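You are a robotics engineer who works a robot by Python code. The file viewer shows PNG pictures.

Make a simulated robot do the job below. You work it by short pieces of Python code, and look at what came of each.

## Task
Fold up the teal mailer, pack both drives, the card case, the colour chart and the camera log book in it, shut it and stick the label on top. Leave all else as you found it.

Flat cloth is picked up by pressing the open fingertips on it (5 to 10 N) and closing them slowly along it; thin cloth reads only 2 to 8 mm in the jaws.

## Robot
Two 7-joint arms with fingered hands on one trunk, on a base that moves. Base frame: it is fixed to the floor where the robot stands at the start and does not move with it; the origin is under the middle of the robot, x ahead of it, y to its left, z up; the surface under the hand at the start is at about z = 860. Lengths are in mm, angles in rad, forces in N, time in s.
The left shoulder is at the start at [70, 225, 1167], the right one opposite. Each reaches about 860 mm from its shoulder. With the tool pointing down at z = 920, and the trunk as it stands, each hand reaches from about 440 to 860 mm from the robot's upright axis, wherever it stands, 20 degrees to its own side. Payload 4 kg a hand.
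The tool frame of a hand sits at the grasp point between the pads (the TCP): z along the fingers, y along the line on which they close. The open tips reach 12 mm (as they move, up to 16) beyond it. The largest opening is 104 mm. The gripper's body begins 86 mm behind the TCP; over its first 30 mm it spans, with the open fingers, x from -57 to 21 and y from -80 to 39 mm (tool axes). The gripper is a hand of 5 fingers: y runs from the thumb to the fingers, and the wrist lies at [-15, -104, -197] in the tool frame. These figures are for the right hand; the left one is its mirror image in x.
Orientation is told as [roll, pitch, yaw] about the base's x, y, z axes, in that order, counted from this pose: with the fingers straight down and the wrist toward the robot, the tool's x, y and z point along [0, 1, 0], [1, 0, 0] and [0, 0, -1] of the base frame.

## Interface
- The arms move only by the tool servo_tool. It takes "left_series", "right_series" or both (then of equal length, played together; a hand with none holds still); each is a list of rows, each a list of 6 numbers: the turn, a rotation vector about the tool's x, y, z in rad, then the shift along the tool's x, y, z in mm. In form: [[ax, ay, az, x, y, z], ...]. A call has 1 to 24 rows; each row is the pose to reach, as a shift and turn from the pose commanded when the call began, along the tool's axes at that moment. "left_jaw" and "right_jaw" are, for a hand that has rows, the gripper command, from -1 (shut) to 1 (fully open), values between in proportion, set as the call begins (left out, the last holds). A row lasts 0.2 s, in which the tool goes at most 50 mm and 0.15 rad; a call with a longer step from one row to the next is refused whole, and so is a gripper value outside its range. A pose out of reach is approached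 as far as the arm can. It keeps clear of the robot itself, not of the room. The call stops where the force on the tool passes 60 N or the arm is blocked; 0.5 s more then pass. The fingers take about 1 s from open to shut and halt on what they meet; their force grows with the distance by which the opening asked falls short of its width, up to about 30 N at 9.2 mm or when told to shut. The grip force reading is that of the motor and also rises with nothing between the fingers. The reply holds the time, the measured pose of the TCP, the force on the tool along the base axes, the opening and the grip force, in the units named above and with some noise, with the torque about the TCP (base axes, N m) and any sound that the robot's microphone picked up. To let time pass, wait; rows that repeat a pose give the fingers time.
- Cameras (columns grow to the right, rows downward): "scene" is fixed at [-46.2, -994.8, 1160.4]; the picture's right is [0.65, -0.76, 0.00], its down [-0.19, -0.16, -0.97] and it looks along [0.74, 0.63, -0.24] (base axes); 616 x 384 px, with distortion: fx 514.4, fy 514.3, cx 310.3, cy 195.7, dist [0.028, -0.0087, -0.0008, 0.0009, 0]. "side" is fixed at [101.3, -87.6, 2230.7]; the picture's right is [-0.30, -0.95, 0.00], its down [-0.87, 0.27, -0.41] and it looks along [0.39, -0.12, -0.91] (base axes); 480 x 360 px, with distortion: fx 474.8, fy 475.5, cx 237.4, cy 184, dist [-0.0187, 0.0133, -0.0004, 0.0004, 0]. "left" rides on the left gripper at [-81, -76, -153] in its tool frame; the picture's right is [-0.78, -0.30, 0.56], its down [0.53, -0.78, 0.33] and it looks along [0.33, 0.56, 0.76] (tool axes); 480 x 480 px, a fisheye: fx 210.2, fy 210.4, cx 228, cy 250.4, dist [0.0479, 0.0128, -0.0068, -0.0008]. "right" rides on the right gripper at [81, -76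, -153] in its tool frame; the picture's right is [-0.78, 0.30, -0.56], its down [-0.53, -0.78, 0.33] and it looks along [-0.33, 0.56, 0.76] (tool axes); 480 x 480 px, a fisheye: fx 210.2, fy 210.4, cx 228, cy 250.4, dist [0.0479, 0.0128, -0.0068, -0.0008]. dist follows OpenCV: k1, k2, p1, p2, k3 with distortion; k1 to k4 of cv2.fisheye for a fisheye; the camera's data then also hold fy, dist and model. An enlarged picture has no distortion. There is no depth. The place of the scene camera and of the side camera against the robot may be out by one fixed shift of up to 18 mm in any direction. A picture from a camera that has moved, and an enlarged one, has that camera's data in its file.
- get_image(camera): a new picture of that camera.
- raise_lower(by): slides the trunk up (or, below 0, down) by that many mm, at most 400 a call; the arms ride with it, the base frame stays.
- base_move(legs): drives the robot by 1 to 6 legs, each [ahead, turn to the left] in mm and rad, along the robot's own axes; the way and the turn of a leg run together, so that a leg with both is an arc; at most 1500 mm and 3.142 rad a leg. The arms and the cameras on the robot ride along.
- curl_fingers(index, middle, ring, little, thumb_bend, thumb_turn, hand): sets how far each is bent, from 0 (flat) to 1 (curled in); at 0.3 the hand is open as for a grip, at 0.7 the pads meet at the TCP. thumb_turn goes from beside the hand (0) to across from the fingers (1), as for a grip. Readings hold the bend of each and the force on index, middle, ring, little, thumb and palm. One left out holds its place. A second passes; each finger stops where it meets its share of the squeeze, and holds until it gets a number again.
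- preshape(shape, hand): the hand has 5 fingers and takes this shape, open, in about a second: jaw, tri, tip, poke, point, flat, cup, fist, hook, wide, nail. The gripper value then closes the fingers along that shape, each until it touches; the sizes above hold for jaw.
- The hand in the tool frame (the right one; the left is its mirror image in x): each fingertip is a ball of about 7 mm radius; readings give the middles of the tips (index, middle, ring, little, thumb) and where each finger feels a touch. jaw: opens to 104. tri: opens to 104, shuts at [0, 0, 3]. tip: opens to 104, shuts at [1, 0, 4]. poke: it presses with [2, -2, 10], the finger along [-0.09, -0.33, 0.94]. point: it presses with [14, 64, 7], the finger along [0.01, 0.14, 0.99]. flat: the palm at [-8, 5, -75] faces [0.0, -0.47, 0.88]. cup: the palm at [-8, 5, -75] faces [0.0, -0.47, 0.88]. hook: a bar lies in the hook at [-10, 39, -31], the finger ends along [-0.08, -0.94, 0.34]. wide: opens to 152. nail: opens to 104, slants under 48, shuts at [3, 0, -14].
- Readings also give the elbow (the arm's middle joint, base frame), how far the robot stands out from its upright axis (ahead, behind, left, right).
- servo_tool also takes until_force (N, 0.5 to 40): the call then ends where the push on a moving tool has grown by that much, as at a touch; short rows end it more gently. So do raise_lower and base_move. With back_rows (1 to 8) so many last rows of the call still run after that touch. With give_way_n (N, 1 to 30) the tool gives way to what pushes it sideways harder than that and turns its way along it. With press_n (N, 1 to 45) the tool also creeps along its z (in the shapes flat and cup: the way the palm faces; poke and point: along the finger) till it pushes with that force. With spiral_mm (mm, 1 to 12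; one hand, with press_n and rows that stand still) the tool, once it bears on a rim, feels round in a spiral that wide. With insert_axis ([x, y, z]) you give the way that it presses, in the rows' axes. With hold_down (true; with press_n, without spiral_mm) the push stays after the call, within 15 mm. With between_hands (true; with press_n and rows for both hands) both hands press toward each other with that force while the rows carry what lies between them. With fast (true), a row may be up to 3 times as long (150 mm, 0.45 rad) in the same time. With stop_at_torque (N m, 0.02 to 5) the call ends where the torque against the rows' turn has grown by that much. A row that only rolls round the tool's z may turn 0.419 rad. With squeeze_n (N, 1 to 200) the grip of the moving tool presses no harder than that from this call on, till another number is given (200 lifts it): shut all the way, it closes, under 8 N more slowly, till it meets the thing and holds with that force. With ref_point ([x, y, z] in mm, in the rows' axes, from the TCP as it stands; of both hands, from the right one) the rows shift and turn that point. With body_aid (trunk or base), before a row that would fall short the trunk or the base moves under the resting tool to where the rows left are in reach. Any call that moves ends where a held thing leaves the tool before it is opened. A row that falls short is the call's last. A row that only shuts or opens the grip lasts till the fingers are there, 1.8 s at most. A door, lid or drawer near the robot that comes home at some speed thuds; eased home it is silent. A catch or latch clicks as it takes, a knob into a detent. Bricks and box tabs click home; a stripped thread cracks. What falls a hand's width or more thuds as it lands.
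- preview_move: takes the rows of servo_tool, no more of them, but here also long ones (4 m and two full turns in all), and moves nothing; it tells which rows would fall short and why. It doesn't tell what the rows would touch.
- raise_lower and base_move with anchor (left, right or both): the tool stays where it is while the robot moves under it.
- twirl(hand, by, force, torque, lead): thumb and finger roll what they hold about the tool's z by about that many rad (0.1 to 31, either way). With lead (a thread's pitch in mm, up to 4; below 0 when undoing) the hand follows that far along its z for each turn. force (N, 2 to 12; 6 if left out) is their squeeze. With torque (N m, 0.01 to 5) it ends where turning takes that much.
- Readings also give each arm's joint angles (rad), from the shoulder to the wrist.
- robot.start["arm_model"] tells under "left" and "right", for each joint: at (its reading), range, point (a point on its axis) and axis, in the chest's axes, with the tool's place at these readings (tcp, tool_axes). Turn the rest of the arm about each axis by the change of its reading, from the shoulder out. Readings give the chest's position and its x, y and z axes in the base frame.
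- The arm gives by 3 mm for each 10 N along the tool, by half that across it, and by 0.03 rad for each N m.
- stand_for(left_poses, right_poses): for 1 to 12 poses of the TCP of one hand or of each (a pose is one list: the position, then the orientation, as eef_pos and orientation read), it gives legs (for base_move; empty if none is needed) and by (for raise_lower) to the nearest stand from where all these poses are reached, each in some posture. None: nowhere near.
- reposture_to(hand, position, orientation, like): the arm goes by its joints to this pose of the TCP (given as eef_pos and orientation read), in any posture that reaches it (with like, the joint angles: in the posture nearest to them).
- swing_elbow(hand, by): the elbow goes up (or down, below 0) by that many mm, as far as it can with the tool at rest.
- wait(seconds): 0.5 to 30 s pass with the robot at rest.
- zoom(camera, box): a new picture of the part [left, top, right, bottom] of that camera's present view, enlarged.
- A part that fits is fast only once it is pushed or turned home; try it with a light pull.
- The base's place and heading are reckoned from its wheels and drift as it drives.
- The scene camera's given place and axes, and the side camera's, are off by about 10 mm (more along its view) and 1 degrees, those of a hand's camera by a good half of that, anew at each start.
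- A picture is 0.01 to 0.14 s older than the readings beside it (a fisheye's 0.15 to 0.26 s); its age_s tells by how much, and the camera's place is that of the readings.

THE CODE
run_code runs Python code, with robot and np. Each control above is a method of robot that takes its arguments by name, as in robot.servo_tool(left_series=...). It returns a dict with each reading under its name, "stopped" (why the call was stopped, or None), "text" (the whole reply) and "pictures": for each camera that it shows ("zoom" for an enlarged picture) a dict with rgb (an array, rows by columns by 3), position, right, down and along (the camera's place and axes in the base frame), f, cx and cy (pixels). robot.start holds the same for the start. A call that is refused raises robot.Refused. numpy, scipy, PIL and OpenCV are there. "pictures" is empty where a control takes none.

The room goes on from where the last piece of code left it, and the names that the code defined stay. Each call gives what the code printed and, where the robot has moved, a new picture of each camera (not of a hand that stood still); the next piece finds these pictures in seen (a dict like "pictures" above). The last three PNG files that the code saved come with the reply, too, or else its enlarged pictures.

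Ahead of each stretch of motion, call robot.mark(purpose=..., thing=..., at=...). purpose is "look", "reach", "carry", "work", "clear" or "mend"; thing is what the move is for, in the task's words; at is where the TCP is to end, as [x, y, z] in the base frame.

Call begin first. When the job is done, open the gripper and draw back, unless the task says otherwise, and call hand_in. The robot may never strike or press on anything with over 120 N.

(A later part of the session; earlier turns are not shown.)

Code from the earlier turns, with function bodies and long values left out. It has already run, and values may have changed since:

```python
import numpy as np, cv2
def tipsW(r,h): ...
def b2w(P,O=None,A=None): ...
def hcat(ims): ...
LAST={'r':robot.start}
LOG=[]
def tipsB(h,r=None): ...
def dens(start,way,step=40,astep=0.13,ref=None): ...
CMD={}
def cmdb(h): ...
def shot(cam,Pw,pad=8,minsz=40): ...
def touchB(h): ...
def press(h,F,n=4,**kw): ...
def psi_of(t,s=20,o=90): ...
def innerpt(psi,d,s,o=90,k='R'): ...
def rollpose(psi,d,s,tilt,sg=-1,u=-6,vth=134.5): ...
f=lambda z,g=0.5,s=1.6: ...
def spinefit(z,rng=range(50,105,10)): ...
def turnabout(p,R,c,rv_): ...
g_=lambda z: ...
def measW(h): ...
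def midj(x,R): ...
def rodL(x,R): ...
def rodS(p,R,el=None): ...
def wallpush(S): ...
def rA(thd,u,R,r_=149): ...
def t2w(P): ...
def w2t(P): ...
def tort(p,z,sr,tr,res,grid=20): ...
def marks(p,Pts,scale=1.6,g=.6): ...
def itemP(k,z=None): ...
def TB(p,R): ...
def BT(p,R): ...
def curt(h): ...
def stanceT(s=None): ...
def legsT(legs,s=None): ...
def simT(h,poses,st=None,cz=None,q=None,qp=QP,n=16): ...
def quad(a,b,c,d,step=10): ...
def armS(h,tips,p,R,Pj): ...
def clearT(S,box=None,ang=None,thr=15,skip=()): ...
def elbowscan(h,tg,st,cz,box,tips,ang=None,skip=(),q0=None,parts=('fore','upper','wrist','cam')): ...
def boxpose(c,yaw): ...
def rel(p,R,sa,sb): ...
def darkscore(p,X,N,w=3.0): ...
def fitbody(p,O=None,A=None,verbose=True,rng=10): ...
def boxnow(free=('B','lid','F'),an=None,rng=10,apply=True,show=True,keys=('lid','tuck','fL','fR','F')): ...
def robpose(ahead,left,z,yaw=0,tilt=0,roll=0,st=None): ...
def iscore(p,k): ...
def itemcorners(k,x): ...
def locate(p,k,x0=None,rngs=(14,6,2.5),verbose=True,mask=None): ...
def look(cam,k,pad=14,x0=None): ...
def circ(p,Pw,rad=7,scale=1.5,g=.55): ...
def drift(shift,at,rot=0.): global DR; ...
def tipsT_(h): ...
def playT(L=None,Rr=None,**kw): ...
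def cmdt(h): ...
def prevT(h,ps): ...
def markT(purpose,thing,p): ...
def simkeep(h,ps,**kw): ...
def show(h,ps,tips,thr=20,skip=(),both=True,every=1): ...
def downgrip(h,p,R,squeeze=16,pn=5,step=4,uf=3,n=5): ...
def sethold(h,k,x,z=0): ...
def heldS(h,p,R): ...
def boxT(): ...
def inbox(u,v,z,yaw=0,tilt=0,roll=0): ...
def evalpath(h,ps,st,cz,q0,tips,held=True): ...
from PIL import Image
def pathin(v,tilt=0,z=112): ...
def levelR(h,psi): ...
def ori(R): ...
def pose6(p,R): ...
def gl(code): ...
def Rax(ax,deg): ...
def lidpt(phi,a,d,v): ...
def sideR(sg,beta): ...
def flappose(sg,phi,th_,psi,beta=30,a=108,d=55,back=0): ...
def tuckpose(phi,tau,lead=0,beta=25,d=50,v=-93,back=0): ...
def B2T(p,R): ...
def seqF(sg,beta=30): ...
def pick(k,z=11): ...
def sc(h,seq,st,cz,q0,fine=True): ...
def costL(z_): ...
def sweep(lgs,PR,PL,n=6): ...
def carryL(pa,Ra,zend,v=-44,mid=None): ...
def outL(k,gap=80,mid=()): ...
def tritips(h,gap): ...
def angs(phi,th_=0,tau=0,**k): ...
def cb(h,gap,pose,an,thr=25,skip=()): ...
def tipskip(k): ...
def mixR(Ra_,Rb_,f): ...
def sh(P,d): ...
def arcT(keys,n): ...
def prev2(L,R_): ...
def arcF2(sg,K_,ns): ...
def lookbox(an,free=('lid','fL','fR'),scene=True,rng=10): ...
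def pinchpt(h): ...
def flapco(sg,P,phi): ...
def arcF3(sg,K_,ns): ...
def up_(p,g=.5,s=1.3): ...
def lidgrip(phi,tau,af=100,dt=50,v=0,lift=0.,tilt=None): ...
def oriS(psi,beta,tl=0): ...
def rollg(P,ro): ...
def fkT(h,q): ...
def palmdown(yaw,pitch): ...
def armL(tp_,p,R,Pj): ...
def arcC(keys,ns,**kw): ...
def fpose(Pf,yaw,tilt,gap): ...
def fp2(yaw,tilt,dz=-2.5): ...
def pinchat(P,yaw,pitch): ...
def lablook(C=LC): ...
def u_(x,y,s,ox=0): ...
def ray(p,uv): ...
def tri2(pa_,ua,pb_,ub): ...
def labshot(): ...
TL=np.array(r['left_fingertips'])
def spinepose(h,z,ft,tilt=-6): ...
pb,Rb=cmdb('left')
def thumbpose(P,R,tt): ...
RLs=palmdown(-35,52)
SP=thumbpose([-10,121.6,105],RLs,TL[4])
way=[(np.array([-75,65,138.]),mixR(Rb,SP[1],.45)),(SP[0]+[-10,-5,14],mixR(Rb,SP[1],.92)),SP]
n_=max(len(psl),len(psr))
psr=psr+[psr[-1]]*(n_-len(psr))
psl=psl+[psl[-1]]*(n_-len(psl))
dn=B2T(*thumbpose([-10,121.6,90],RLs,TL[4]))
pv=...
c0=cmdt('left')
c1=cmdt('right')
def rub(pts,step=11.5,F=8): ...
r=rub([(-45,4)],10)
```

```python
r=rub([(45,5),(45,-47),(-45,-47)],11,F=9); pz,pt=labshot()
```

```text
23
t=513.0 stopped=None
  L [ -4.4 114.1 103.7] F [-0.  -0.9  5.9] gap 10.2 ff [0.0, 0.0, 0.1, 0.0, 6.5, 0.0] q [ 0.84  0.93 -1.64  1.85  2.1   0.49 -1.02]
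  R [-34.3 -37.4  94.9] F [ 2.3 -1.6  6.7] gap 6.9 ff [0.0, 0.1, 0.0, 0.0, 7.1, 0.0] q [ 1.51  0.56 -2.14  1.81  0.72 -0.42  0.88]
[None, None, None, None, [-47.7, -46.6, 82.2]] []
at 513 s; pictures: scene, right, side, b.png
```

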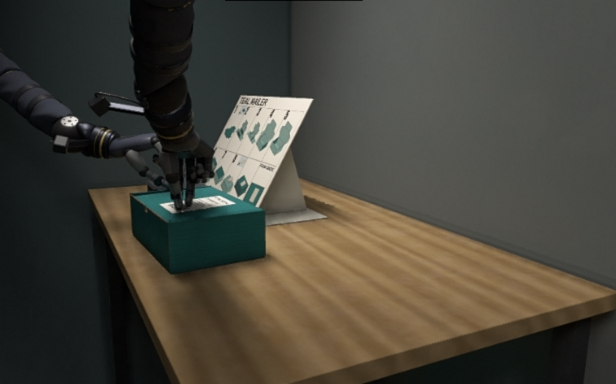

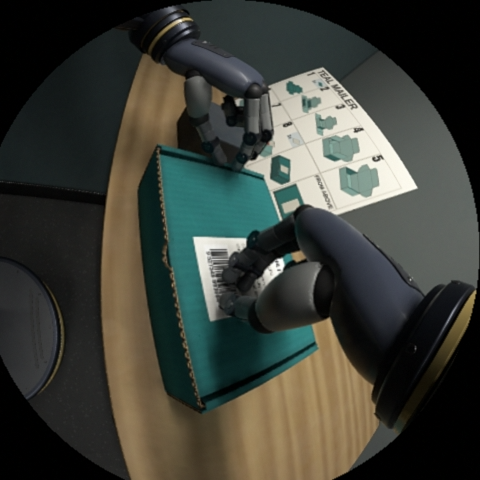

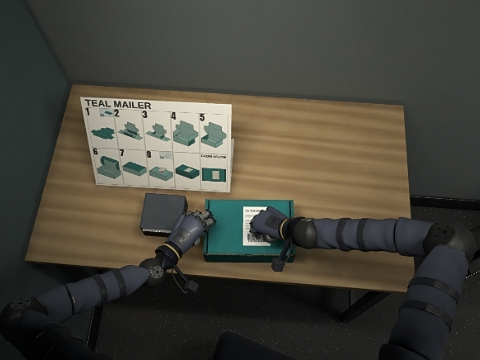

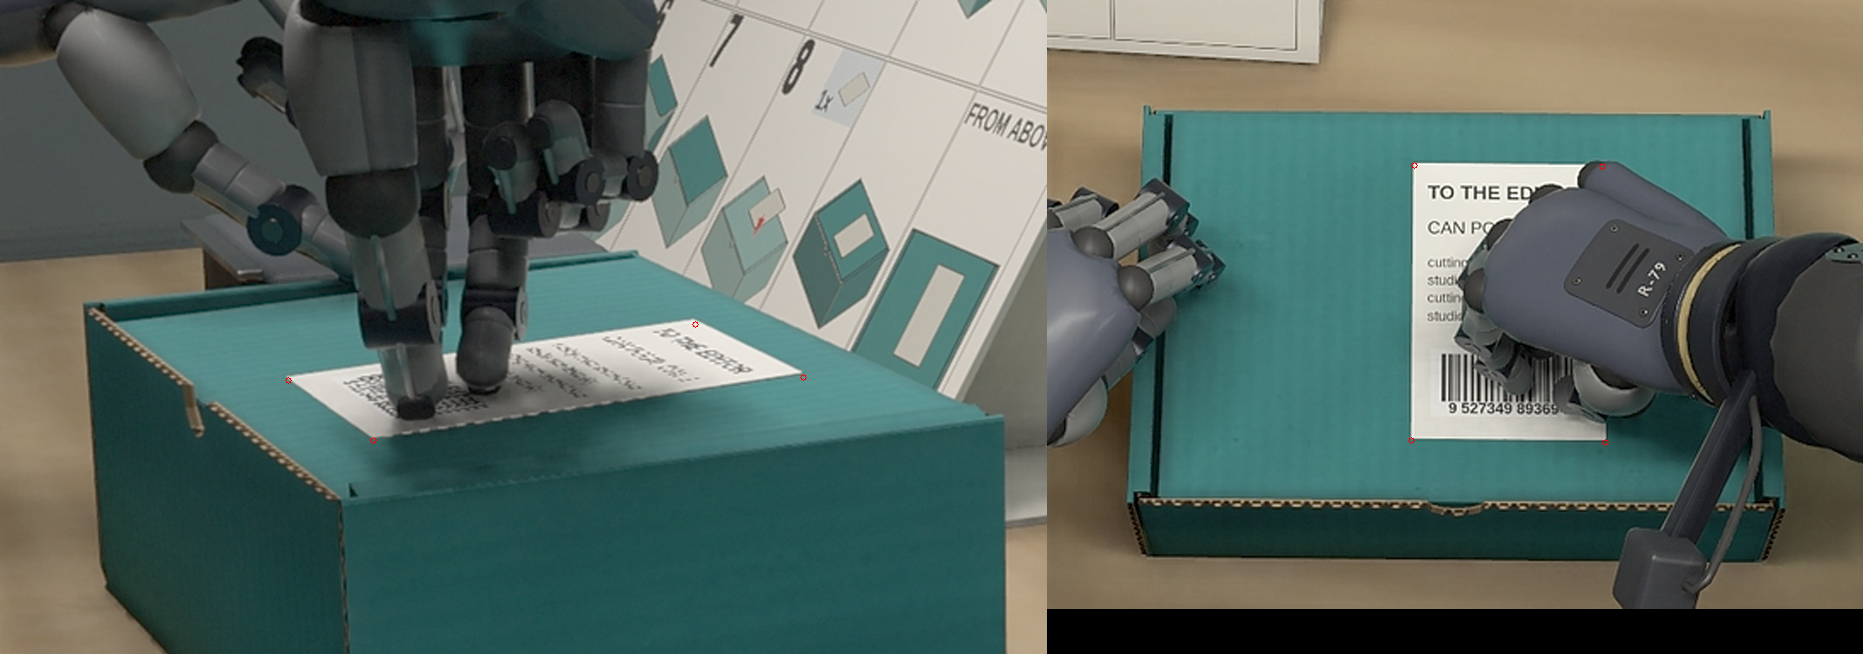

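```python
CMD.clear(); p_,R_=cmdb('right'); tg_=np.array([0+12,-121.3+8.5,108.])
markT('work','mailer side walls',B2T(tg_-[0,0,9],R_)[0])
ps=[B2T(*x) for x in dens((p_,R_),[(p_+[2,-3,14],R_),(tg_+[-6,10,6],R_),(tg_,R_)],25,.1)]
r=playT(None,ps,quiet=True); print(r['stopped'],tipsB('right').round(1)[[0,1,4]].tolist())
Tw=tipsW(r,'right')[4]; S_=b2w([[u,v,87] for u in (-30,0,30) for v in (-118.1,-126.5)])
p3=shot('right',np.vstack([S_,Tw]),12,50); p2=shot('scene',np.vstack([S_,Tw]),10,40); p1=shot('side',np.vstack([S_,Tw]),12,50)
Image.fromarray(hcat([marks(p,np.vstack([S_,Tw]),1.15,.55) for p in (p3,p2,p1)])).save('b.png')
```

```text
None [[7.7, -100.5, 106.8], [23.1, -109.6, 107.0], [3.9, -121.4, 106.5]]
at 515 s; pictures: scene, right, side, b.png
```

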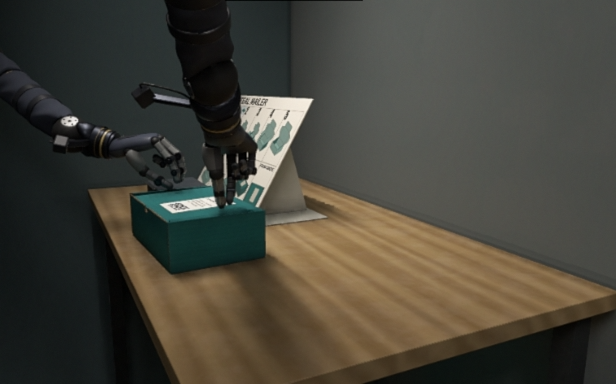

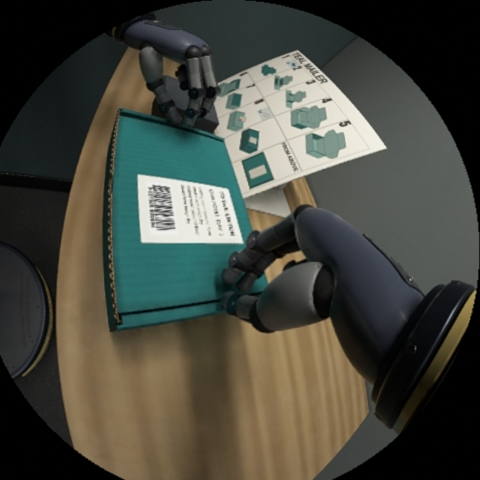

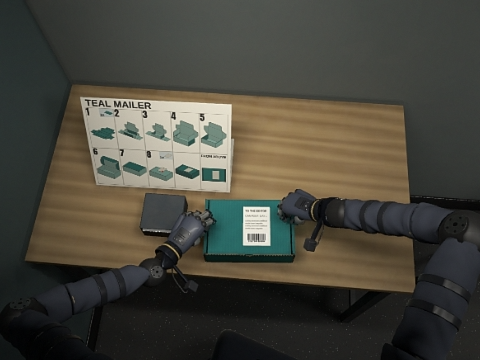

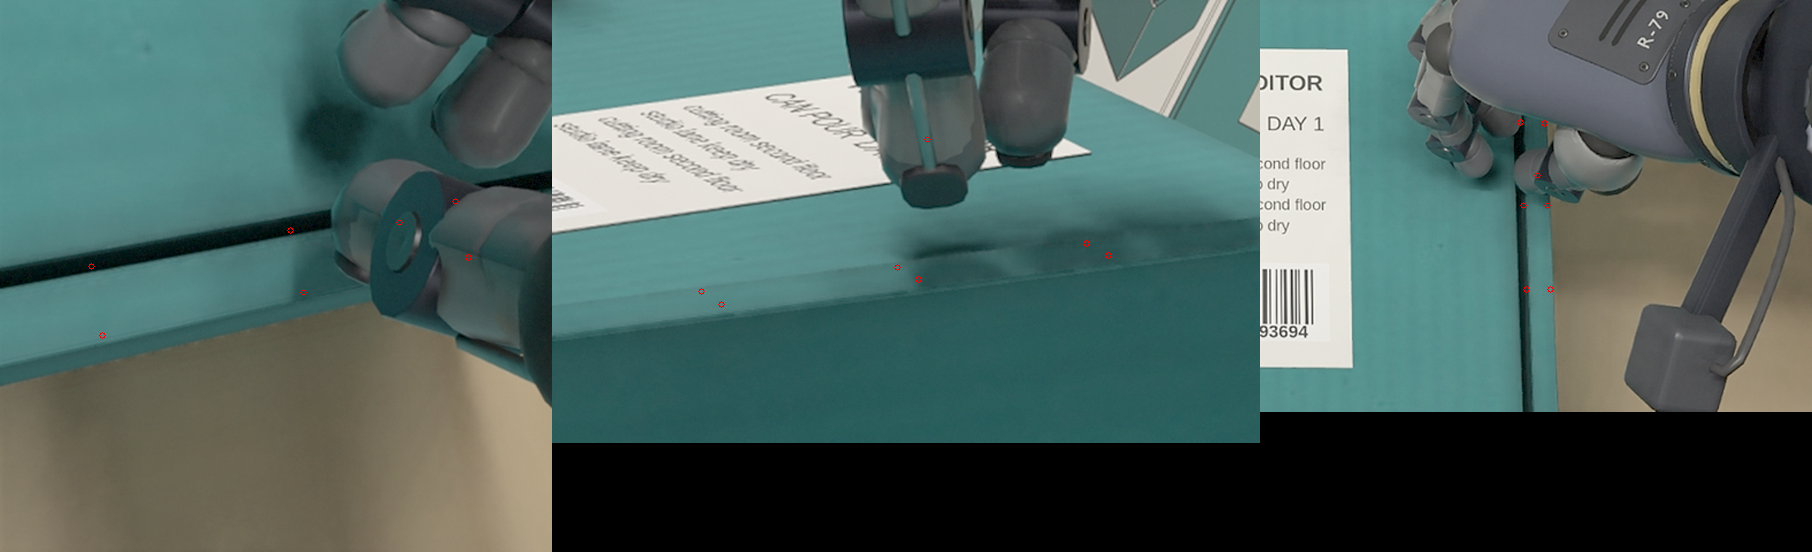

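```python
pre_s=shot('scene',b2w([[-85,-126,80],[85,-126,80],[85,126,90],[-85,126,90]]),4,30)
CMD.clear(); cl=cmdt('left'); cr=cmdt('right')
dl=[0,0,2,4,6,8,10,10,10]; dr=[5,9,11,13,15,17,18,18,18]
r=playT([(cl[0]+[0,0,-d_],cl[1]) for d_ in dl],[(cr[0]+[0,0,-d_],cr[1]) for d_ in dr])
for h in ('left','right'): print([None if x_ is None else np.round(x_,1).tolist() for x_ in touchB(h)])
print([l for l in r['text'].split('\n') if not l.startswith(('left','right'))])
post_s=shot('scene',b2w([[-85,-126,80],[85,-126,80],[85,126,90],[-85,126,90]]),4,30)
Image.fromarray(np.vstack([up_(pre_s,.55,2.2),up_(post_s,.55,2.2)])).save('b.png')
```

```text
t=516.8 stopped=None
  L [ -5.9 113.4 101. ] F [-2.6  0.7 16.2] gap 9.7 ff [0.0, 0.0, 0.0, 0.1, 16.4, 0.1] q [ 0.83  0.93 -1.63  1.83  2.07  0.49 -0.99]
  R [  10.2 -111.5   99.5] F [-1.7 -2.9 17.3] gap 4.1 ff [0.0, 0.0, 0.1, 0.0, 17.6, 0.0] q [ 1.71  0.56 -2.44  1.67  1.03 -0.09  0.66]
  > heard: click, click
[None, None, None, None, [-9.3, 118.1, 86.6]]
[None, None, None, None, [1.3, -120.2, 86.7]]
['time_s: 516.8', 'trunk travel left (down, up): [-840.0, 100.0]', 'robot x, y, heading: [19.5, -69.2, -0.29]', 'stands out: [596.0, 270.0, 545.0, 470.0]', 'chest position: [12.6, -69.2, 1345.8]', 'chest axes: [[0.9584, -0.2854, 0.0042], [0.2854, 0.9584, 0.0003], [-0.0041, 0.0009, 1.0]]', 'heard: click, click']
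at 517 s; pictures: scene, right, left, side, b.png
```

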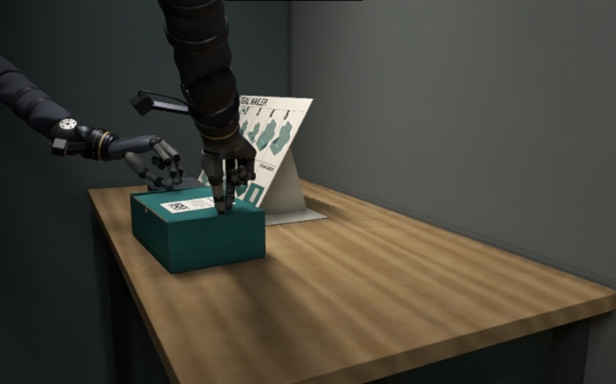

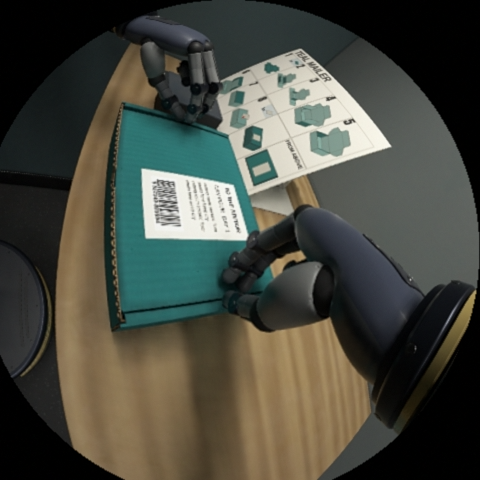

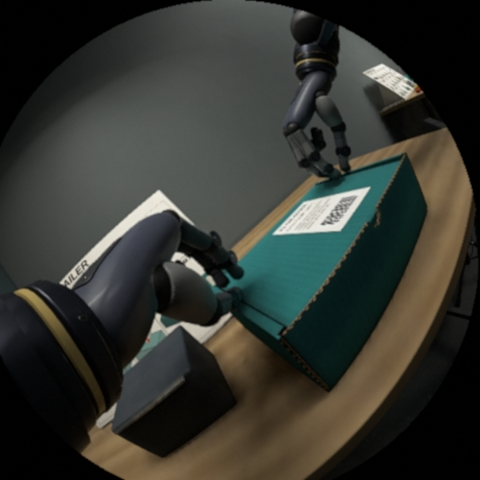

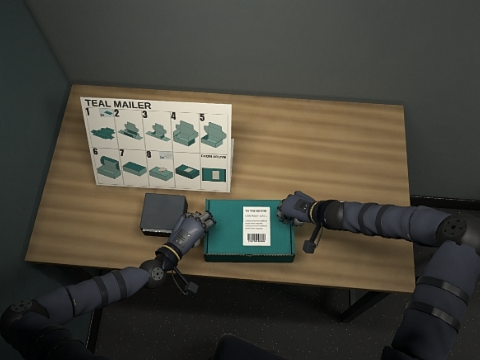

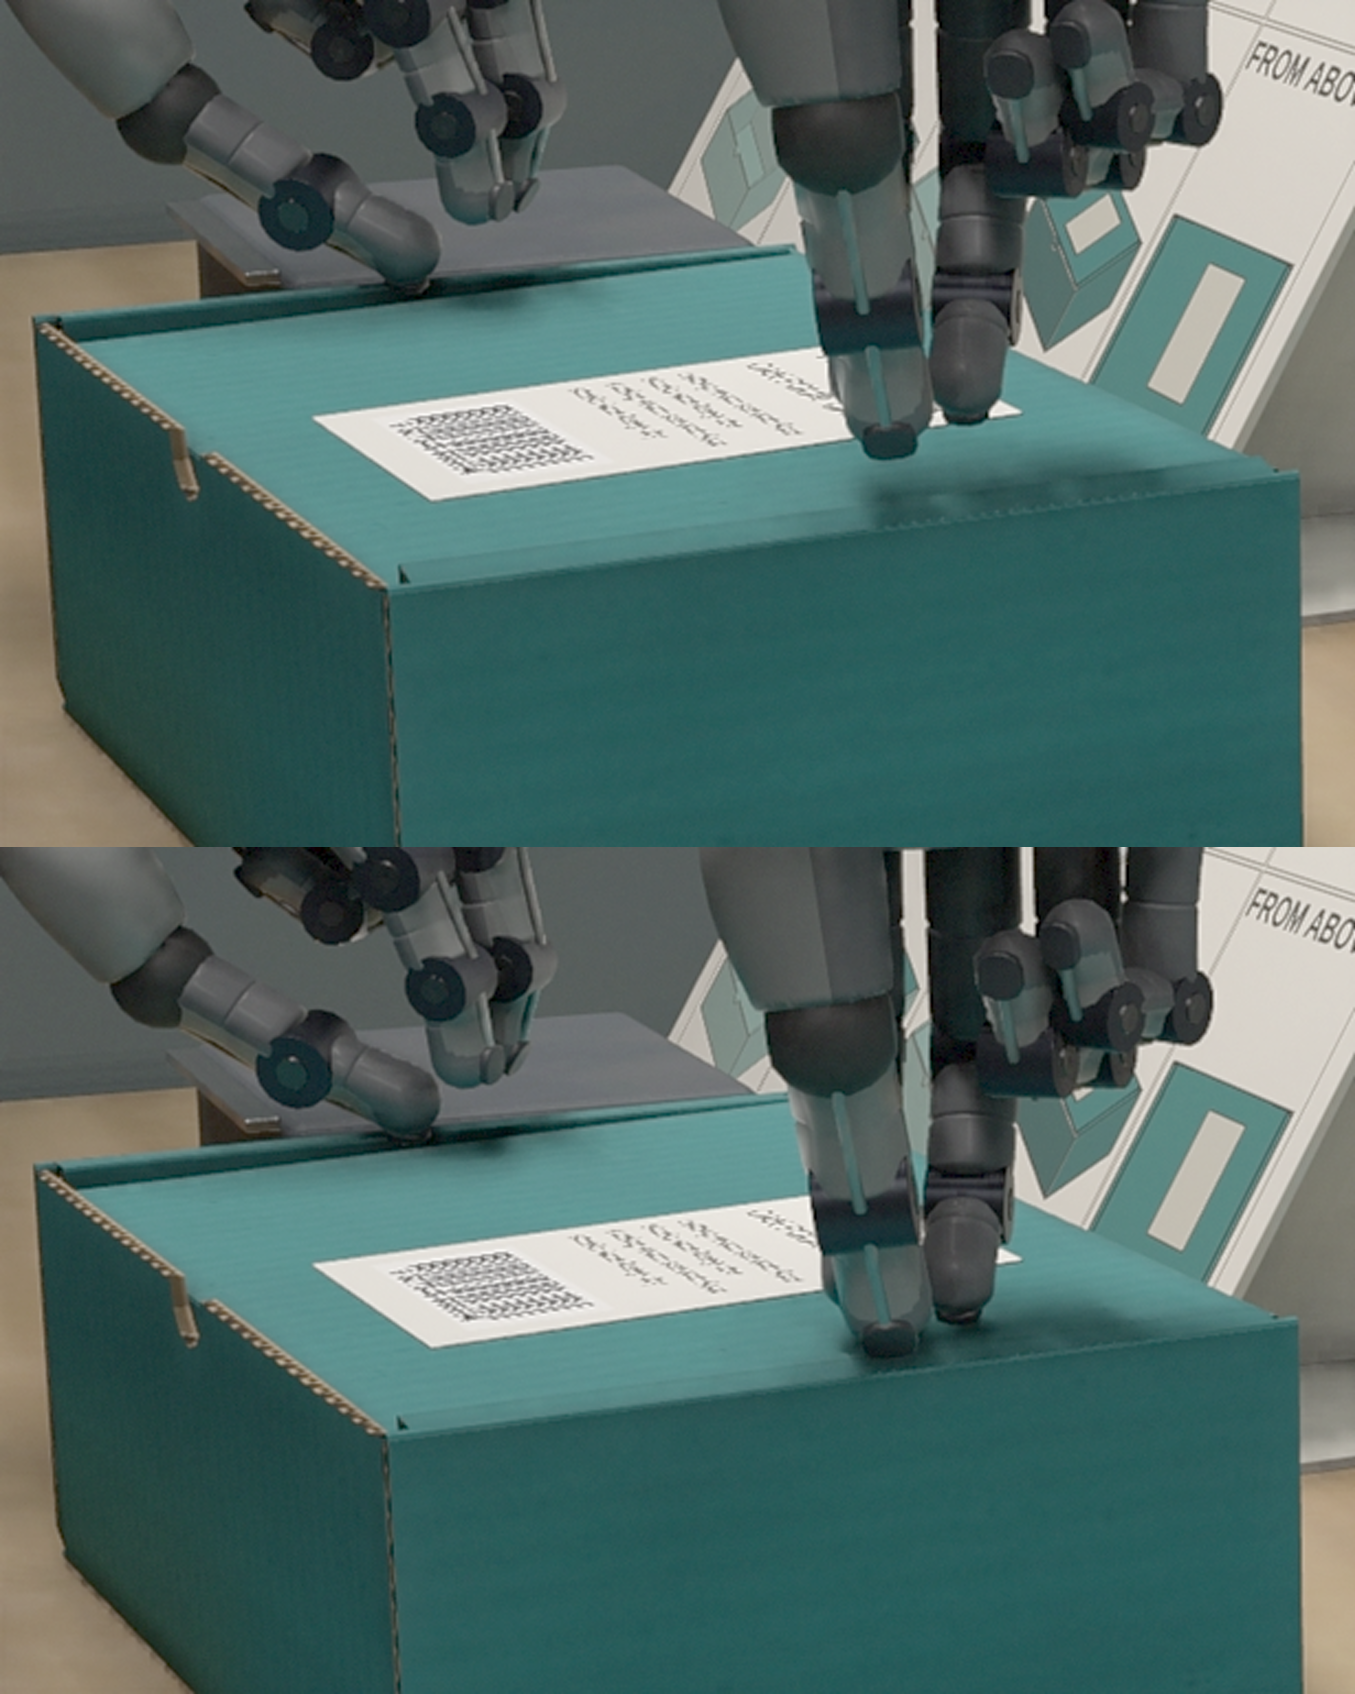

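```python
for L_ in LOG:
    if 'heard' in L_.get('text',''):
        print(L_['time_s'],[l for l in L_['text'].split('\n') if 'heard' in l],'L',np.round(L_['left_wrist_force'],0),'R',np.round(L_['right_wrist_force'],0))
def spineshots(n=4):
    out={}
    for nm,P_ in (('Rf',[[-85,-128,80],[-55,-112,92]]),('Rb',[[55,-128,80],[85,-112,92]]),('Lf',[[-85,128,78],[-45,112,92]]),('Lb',[[45,128,78],[85,112,92]])):
        ps_=[shot('scene',b2w(P_),3,60) for _ in range(n)]; p_=dict(ps_[0]); p_['rgb']=np.mean([q['rgb'] for q in ps_],0).astype(np.uint8); out[nm]=p_
    return out
SS1=spineshots()
Image.fromarray(hcat([up_(p_,.5,1.0) for p_ in SS1.values()])).save('b.png')
```

```text
249.2 ['heard: click, click'] L [-0.  0.  1.] R [ 5. -8. 40.]
292.9 ['heard: click, click, click, click, click, click'] L [2. 2. 8.] R [ 1. -1. 20.]
516.8 ['heard: click, click'] L [-2.  1. 17.] R [-2. -2. 17.]
at 517 s; pictures: none, as the robot has not moved
```

```python
ps=robot.get_image(camera='scene')['pictures']['scene']; pt=robot.get_image(camera='side')['pictures']['side']
Image.fromarray(hcat([ps['rgb'],pt['rgb']])).save('a.png')
pz,pt2=labshot()
print(CMD.keys(), [ (h,np.round(curt(h)[0],1), np.round(cmdt(h)[0],1)) for h in ('left','right')])
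S=spineshots(3)
ims=[np.array(Image.fromarray(S[k]['rgb']).resize((460,int(460*S[k]['rgb'].shape[0]/S[k]['rgb'].shape[1])))) for k in S]
Image.fromarray(hcat(ims)).save('c.png')
print([im.shape for im in ims], Image.open('c.png').size, Image.open('b.png').size)
```

```text
dict_keys(['left', 'right']) [('left', array([119.2, 598.3, 100.7]), array([122.2, 598.6,  90.7])), ('right', array([150.9, 375.2,  99.2]), array([151.3, 374. ,  91.5]))]
[(287, 460, 3), (287, 460, 3), (287, 460, 3), (287, 460, 3)] (1840, 287) (1863, 654)
at 517 s; pictures: a.png, b.png, c.png
```

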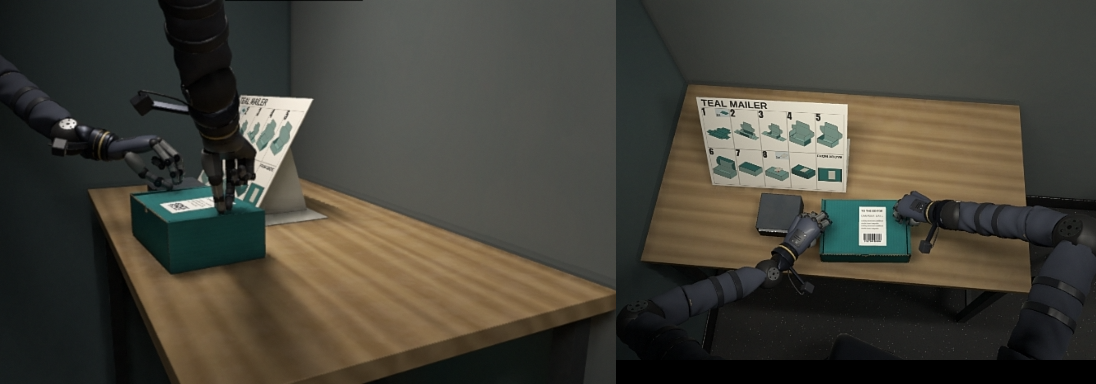

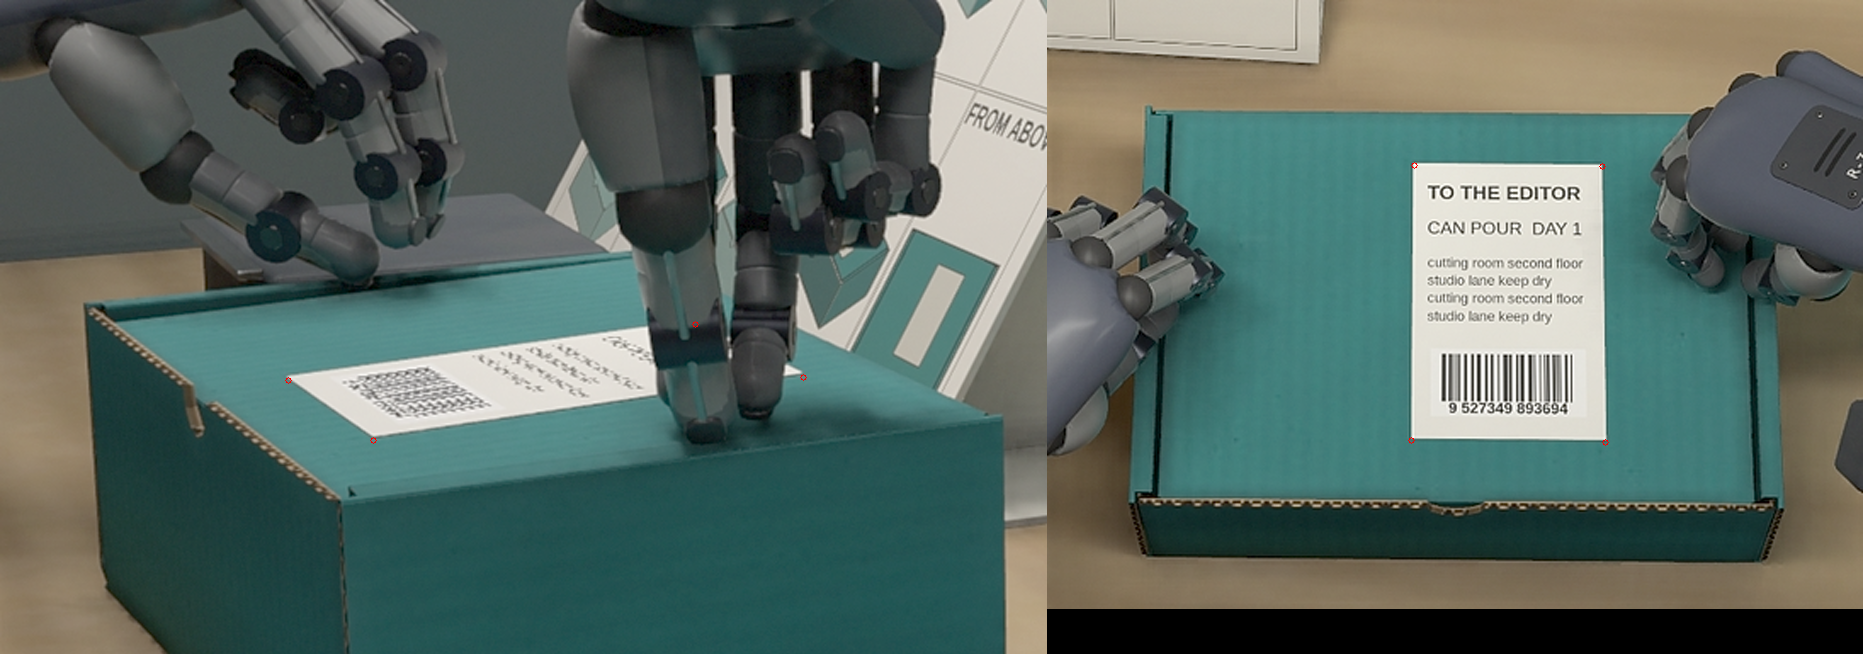

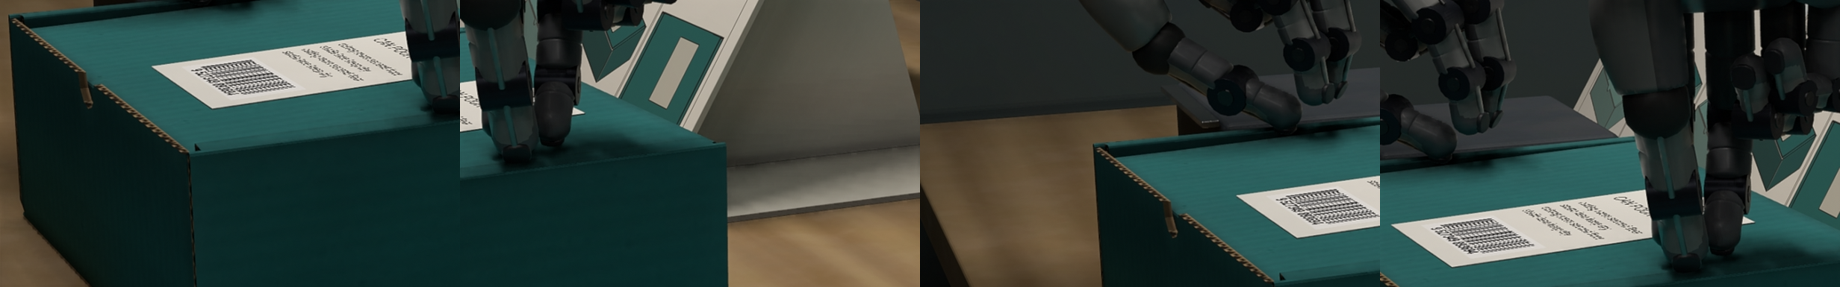

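```python
pL,RL=cmdt('left'); pR,RR=cmdt('right')
markT('work','mailer side walls (press the tabs home)',curt('left')[0])
Ls=[(pL+[0,0,-d],RL) for d in (2.5,5,7,7,7)]
Rs=[(pR+[0,0,-d],RR) for d in (1.7,3.4,4.7,4.7,4.7)]
r=playT(Ls,Rs)
r=LAST['r']
print([l for l in r['text'].split('\n') if any(k in l for k in ('time','mean','heard','stop','eef_pos','finger forces'))], r['stopped'])
print([ (h,np.round(curt(h)[0],1), np.round(cmdt(h)[0],1)) for h in ('left','right')])
pz,pt2=labshot()
```

```text
t=518.4 stopped=None
  L [ -6.8 113.8  99.8] F [-2.4  0.8 23.9] gap 10.2 ff [0.0, 0.0, 0.1, 0.0, 23.8, 0.1] q [ 0.82  0.92 -1.63  1.82  2.05  0.5  -0.98]
  R [  10.2 -111.5   99.4] F [-1.7 -3.4 23.7] gap 4.0 ff [0.0, 0.0, 0.1, 0.1, 24.9, 0.0] q [ 1.71  0.56 -2.44  1.67  1.03 -0.09  0.66]
['time_s: 518.4', 'left_eef_pos: [548.8, -110.6, 959.5]', 'left_mean force: [-2.09, 1.46, 23.91]', 'left_finger forces: [0.0, 0.0, 0.1, 0.0, 23.8, 0.1]', 'right_eef_pos: [498.2, -330.8, 959.1]', 'right_mean force: [-2.61, -2.74, 23.74]', 'right_finger forces: [0.0, 0.0, 0.1, 0.1, 24.9, 0.0]'] None
[('left', array([118.3, 598.7,  99.5]), array([122.7, 596.4,  89.3])), ('right', array([150.9, 375.2,  99.1]), array([151.3, 374.4,  86.7]))]
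at 518 s; pictures: scene, side, b.png
```

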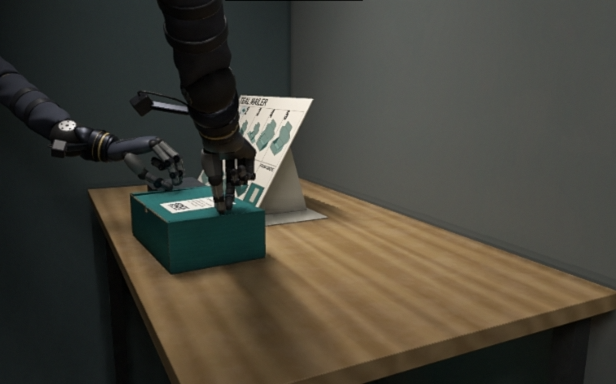

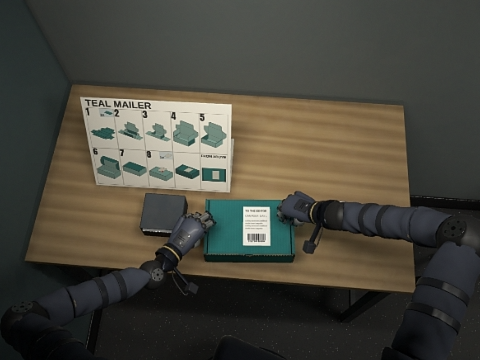

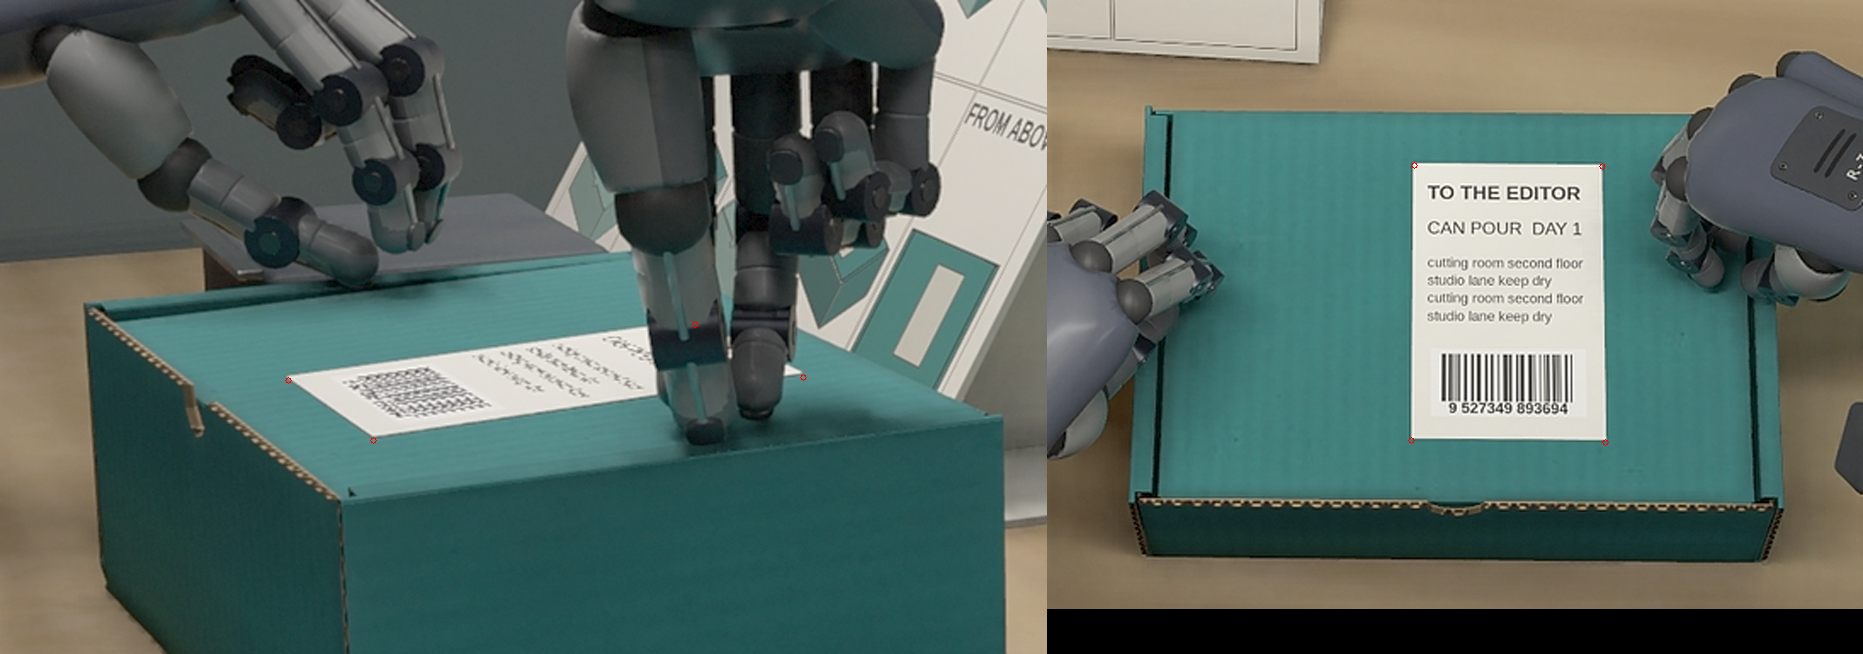

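```python
SS2=spineshots()
pL,RL=cmdt('left'); pR,RR=cmdt('right')
cL=curt('left')[0]; cR=curt('right')[0]
print(pL,cL,pR,cR)
L1=[(np.array([cL[0],cL[1],z]),RL) for z in (102,120,150)]
R1=[(np.array([cR[0],cR[1],z]),RR) for z in (102,120,150)]
eL=inbox(-100,200,240)[0]; eR=inbox(-70,-210,240)[0]
L2=[(L1[-1][0]+(eL-L1[-1][0])*s+[0,0,12*np.sin(np.pi*s)],RL) for s in (.18,.42,.66,.87,1)]
R2=[(R1[-1][0]+(eR-R1[-1][0])*s+[0,0,12*np.sin(np.pi*s)],RR) for s in (.18,.42,.66,.87,1)]
print(prev2(L1+L2,R1+R2))
```

```text
[122.7 596.4  89.3] [118.3 598.7  99.5] [151.3 374.4  86.7] [150.9 375.2  99.1]
every row is in reach
left fingertips at the last pose, as now bent (base frame): [[486.0, -11.0, 1099.0], [501.0, -1.0, 1099.0], [482.0, 50.0, 1134.0], [488.0, 61.0, 1138.0], [483.0, 7.0, 1089.0]]
right fingertips at the last pose, as now bent (base frame): [[396.0, -389.0, 1096.0], [408.0, -402.0, 1096.0], [402.0, -427.0, 1155.0], [408.0, -437.0, 1161.0], [387.0, -408.0, 1096.0]]
at 518 s; pictures: scene, side, 1143_zoom.png, 1144_zoom.png, 1145_zoom.png
```

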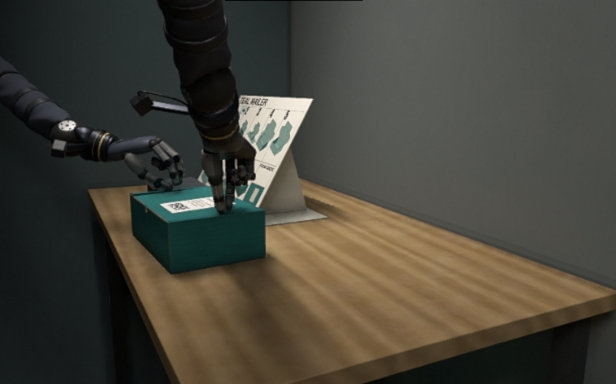

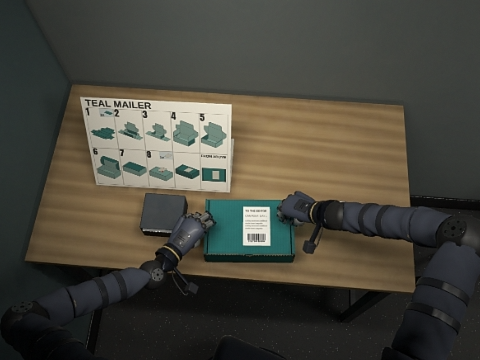

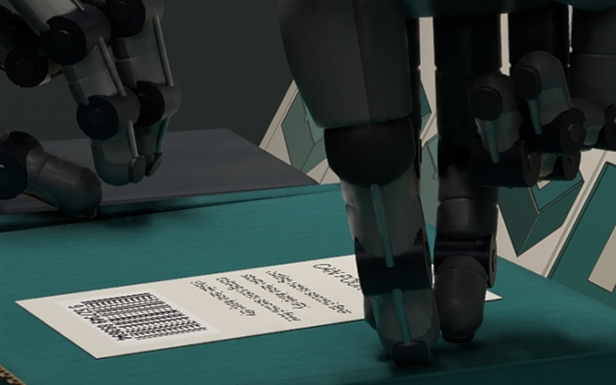

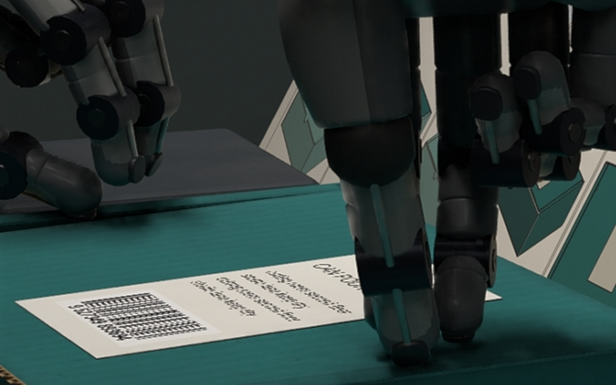

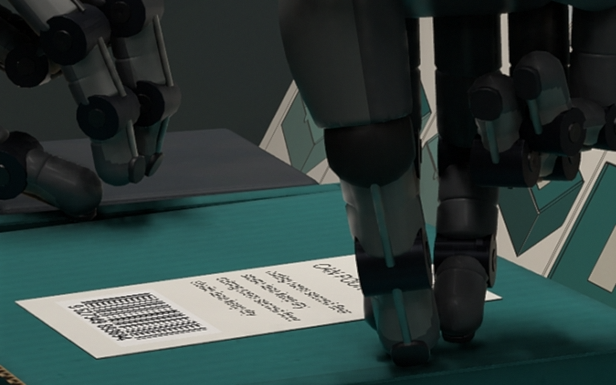

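```python
markT('clear','mailer',eL)
r=playT(L1,R1); r=LAST['r']
print('heard' , [l for l in r['text'].split('\n') if 'heard' in l], r['stopped'])
zl,zr=curt('left')[0][2],curt('right')[0][2]
print(zl,zr)
if r['stopped']:
    CMD.clear()
    if min(zl,zr)<140:
        a,b=cmdt('left')[0],cmdt('right')[0]
        r=playT([(a+(L1[-1][0]-a)*s,RL) for s in (.5,1)],[(b+(R1[-1][0]-b)*s,RR) for s in (.5,1)]); r=LAST['r']
        zl,zr=curt('left')[0][2],curt('right')[0][2]; print(zl,zr,r['stopped'])
if min(zl,zr)>=140 and not r['stopped']:
    r=playT(L2,R2,jaw={'left':1,'right':1}); r=LAST['r']
    print([l for l in r['text'].split('\n') if any(k in l for k in ('heard','gap','eef_pos'))], r['stopped'])
pz,pt2=labshot()
```

```text
t=519.6 stopped=None
  L [ -6.8 118.6 144. ] F [ 0.6 -0.   0. ] gap 11.3 ff [0.0, 0.0, 0.0, 0.0, 0.0, 0.0] q [ 0.93  1.   -1.66  1.97  2.29  0.49 -1.15]
  R [  11.1 -110.7  148.3] F [-0.2  0.3 -0.5] gap 5.1 ff [0.0, 0.0, 0.1, 0.0, 0.0, 0.1] q [ 1.91  0.52 -2.56  1.77  1.14 -0.05  0.68]
heard [] None
143.70000000000005 148.0
t=521.8 stopped=None
  L [-100.2  198.5  239.9] F [-1.  -0.6  0.4] gap 96.4 ff [0.0, 0.0, 0.1, 0.0, 0.1, 0.0] q [ 0.99  1.52 -1.65  2.38  2.21  0.38 -1.05]
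  R [ -68.5 -213.1  240.2] F [-0.3  0.2  0.2] gap 96.9 ff [0.0, 0.1, 0.0, 0.1, 0.0, 0.1] q [ 1.98  1.2  -2.24  2.12  1.64 -0.56 -0.14]
['left_eef_pos: [484.6, -2.0, 1099.6]', 'left_finger_gap: 96.4', 'right_eef_pos: [393.0, -404.6, 1099.9]', 'right_finger_gap: 96.9'] None
at 523 s; pictures: scene, right, left, side, b.png
```

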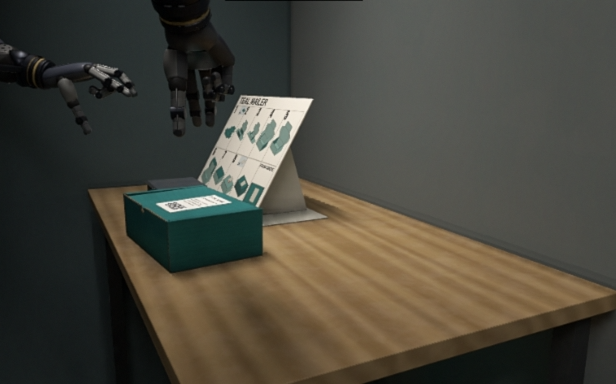

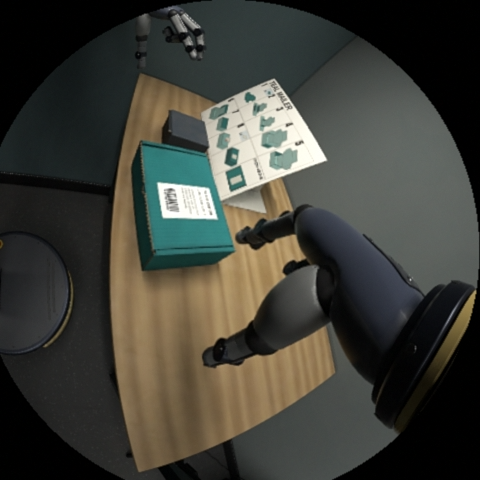

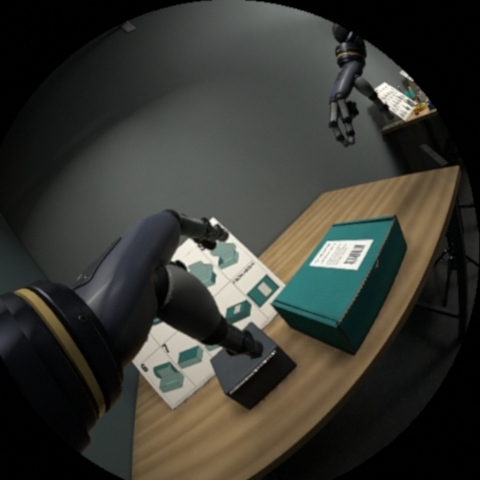

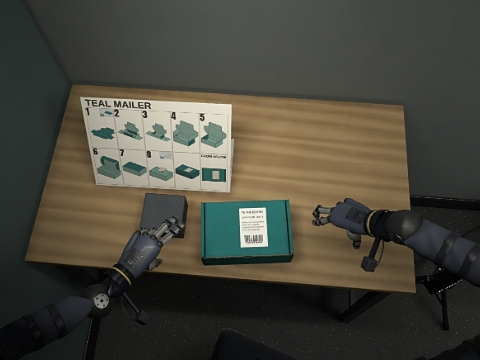

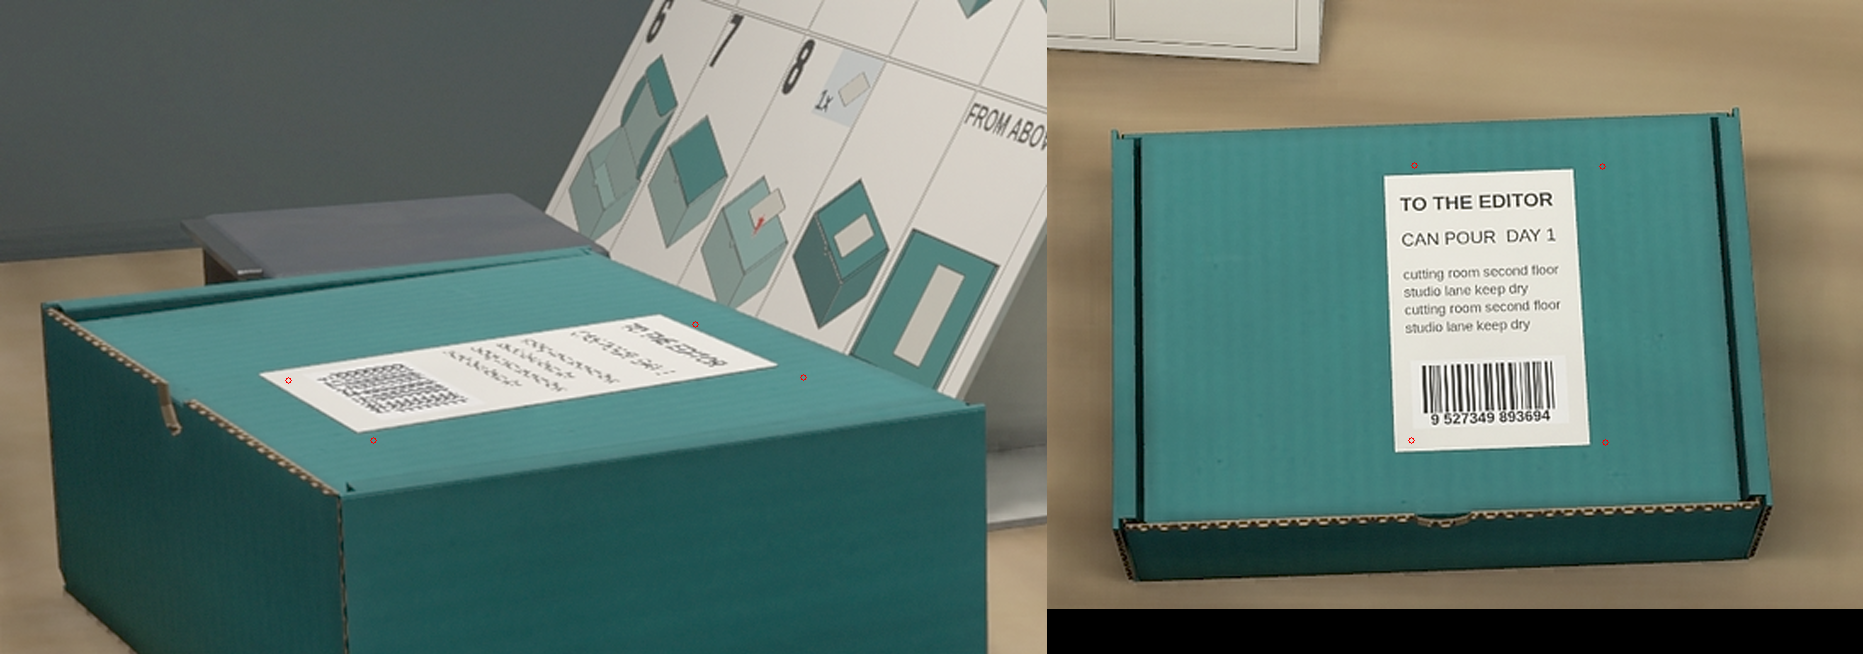

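```python
z1=robot.zoom(camera='left',box=[260,200,420,360])['pictures']['zoom']
z2=robot.zoom(camera='right',box=[115,130,265,280])['pictures']['zoom']
z3=robot.zoom(camera='scene',box=[112,172,272,278])['pictures']['zoom']
z4=robot.zoom(camera='side',box=[130,175,310,275])['pictures']['zoom']
def big(p,s=1.8,g=0.7):
    a=(255*(p['rgb']/255.)**g).astype(np.uint8); return np.array(Image.fromarray(a).resize((int(a.shape[1]*s),int(a.shape[0]*s)),Image.LANCZOS))
Image.fromarray(hcat([big(z1,1.9),big(z2,1.9)])).save('a.png')
Image.fromarray(big(z3,2.4,.55)).save('b.png')
Image.fromarray(big(z4,3,.7)).save('c.png')
```

```text
at 525 s; pictures: a.png, b.png, c.png
```

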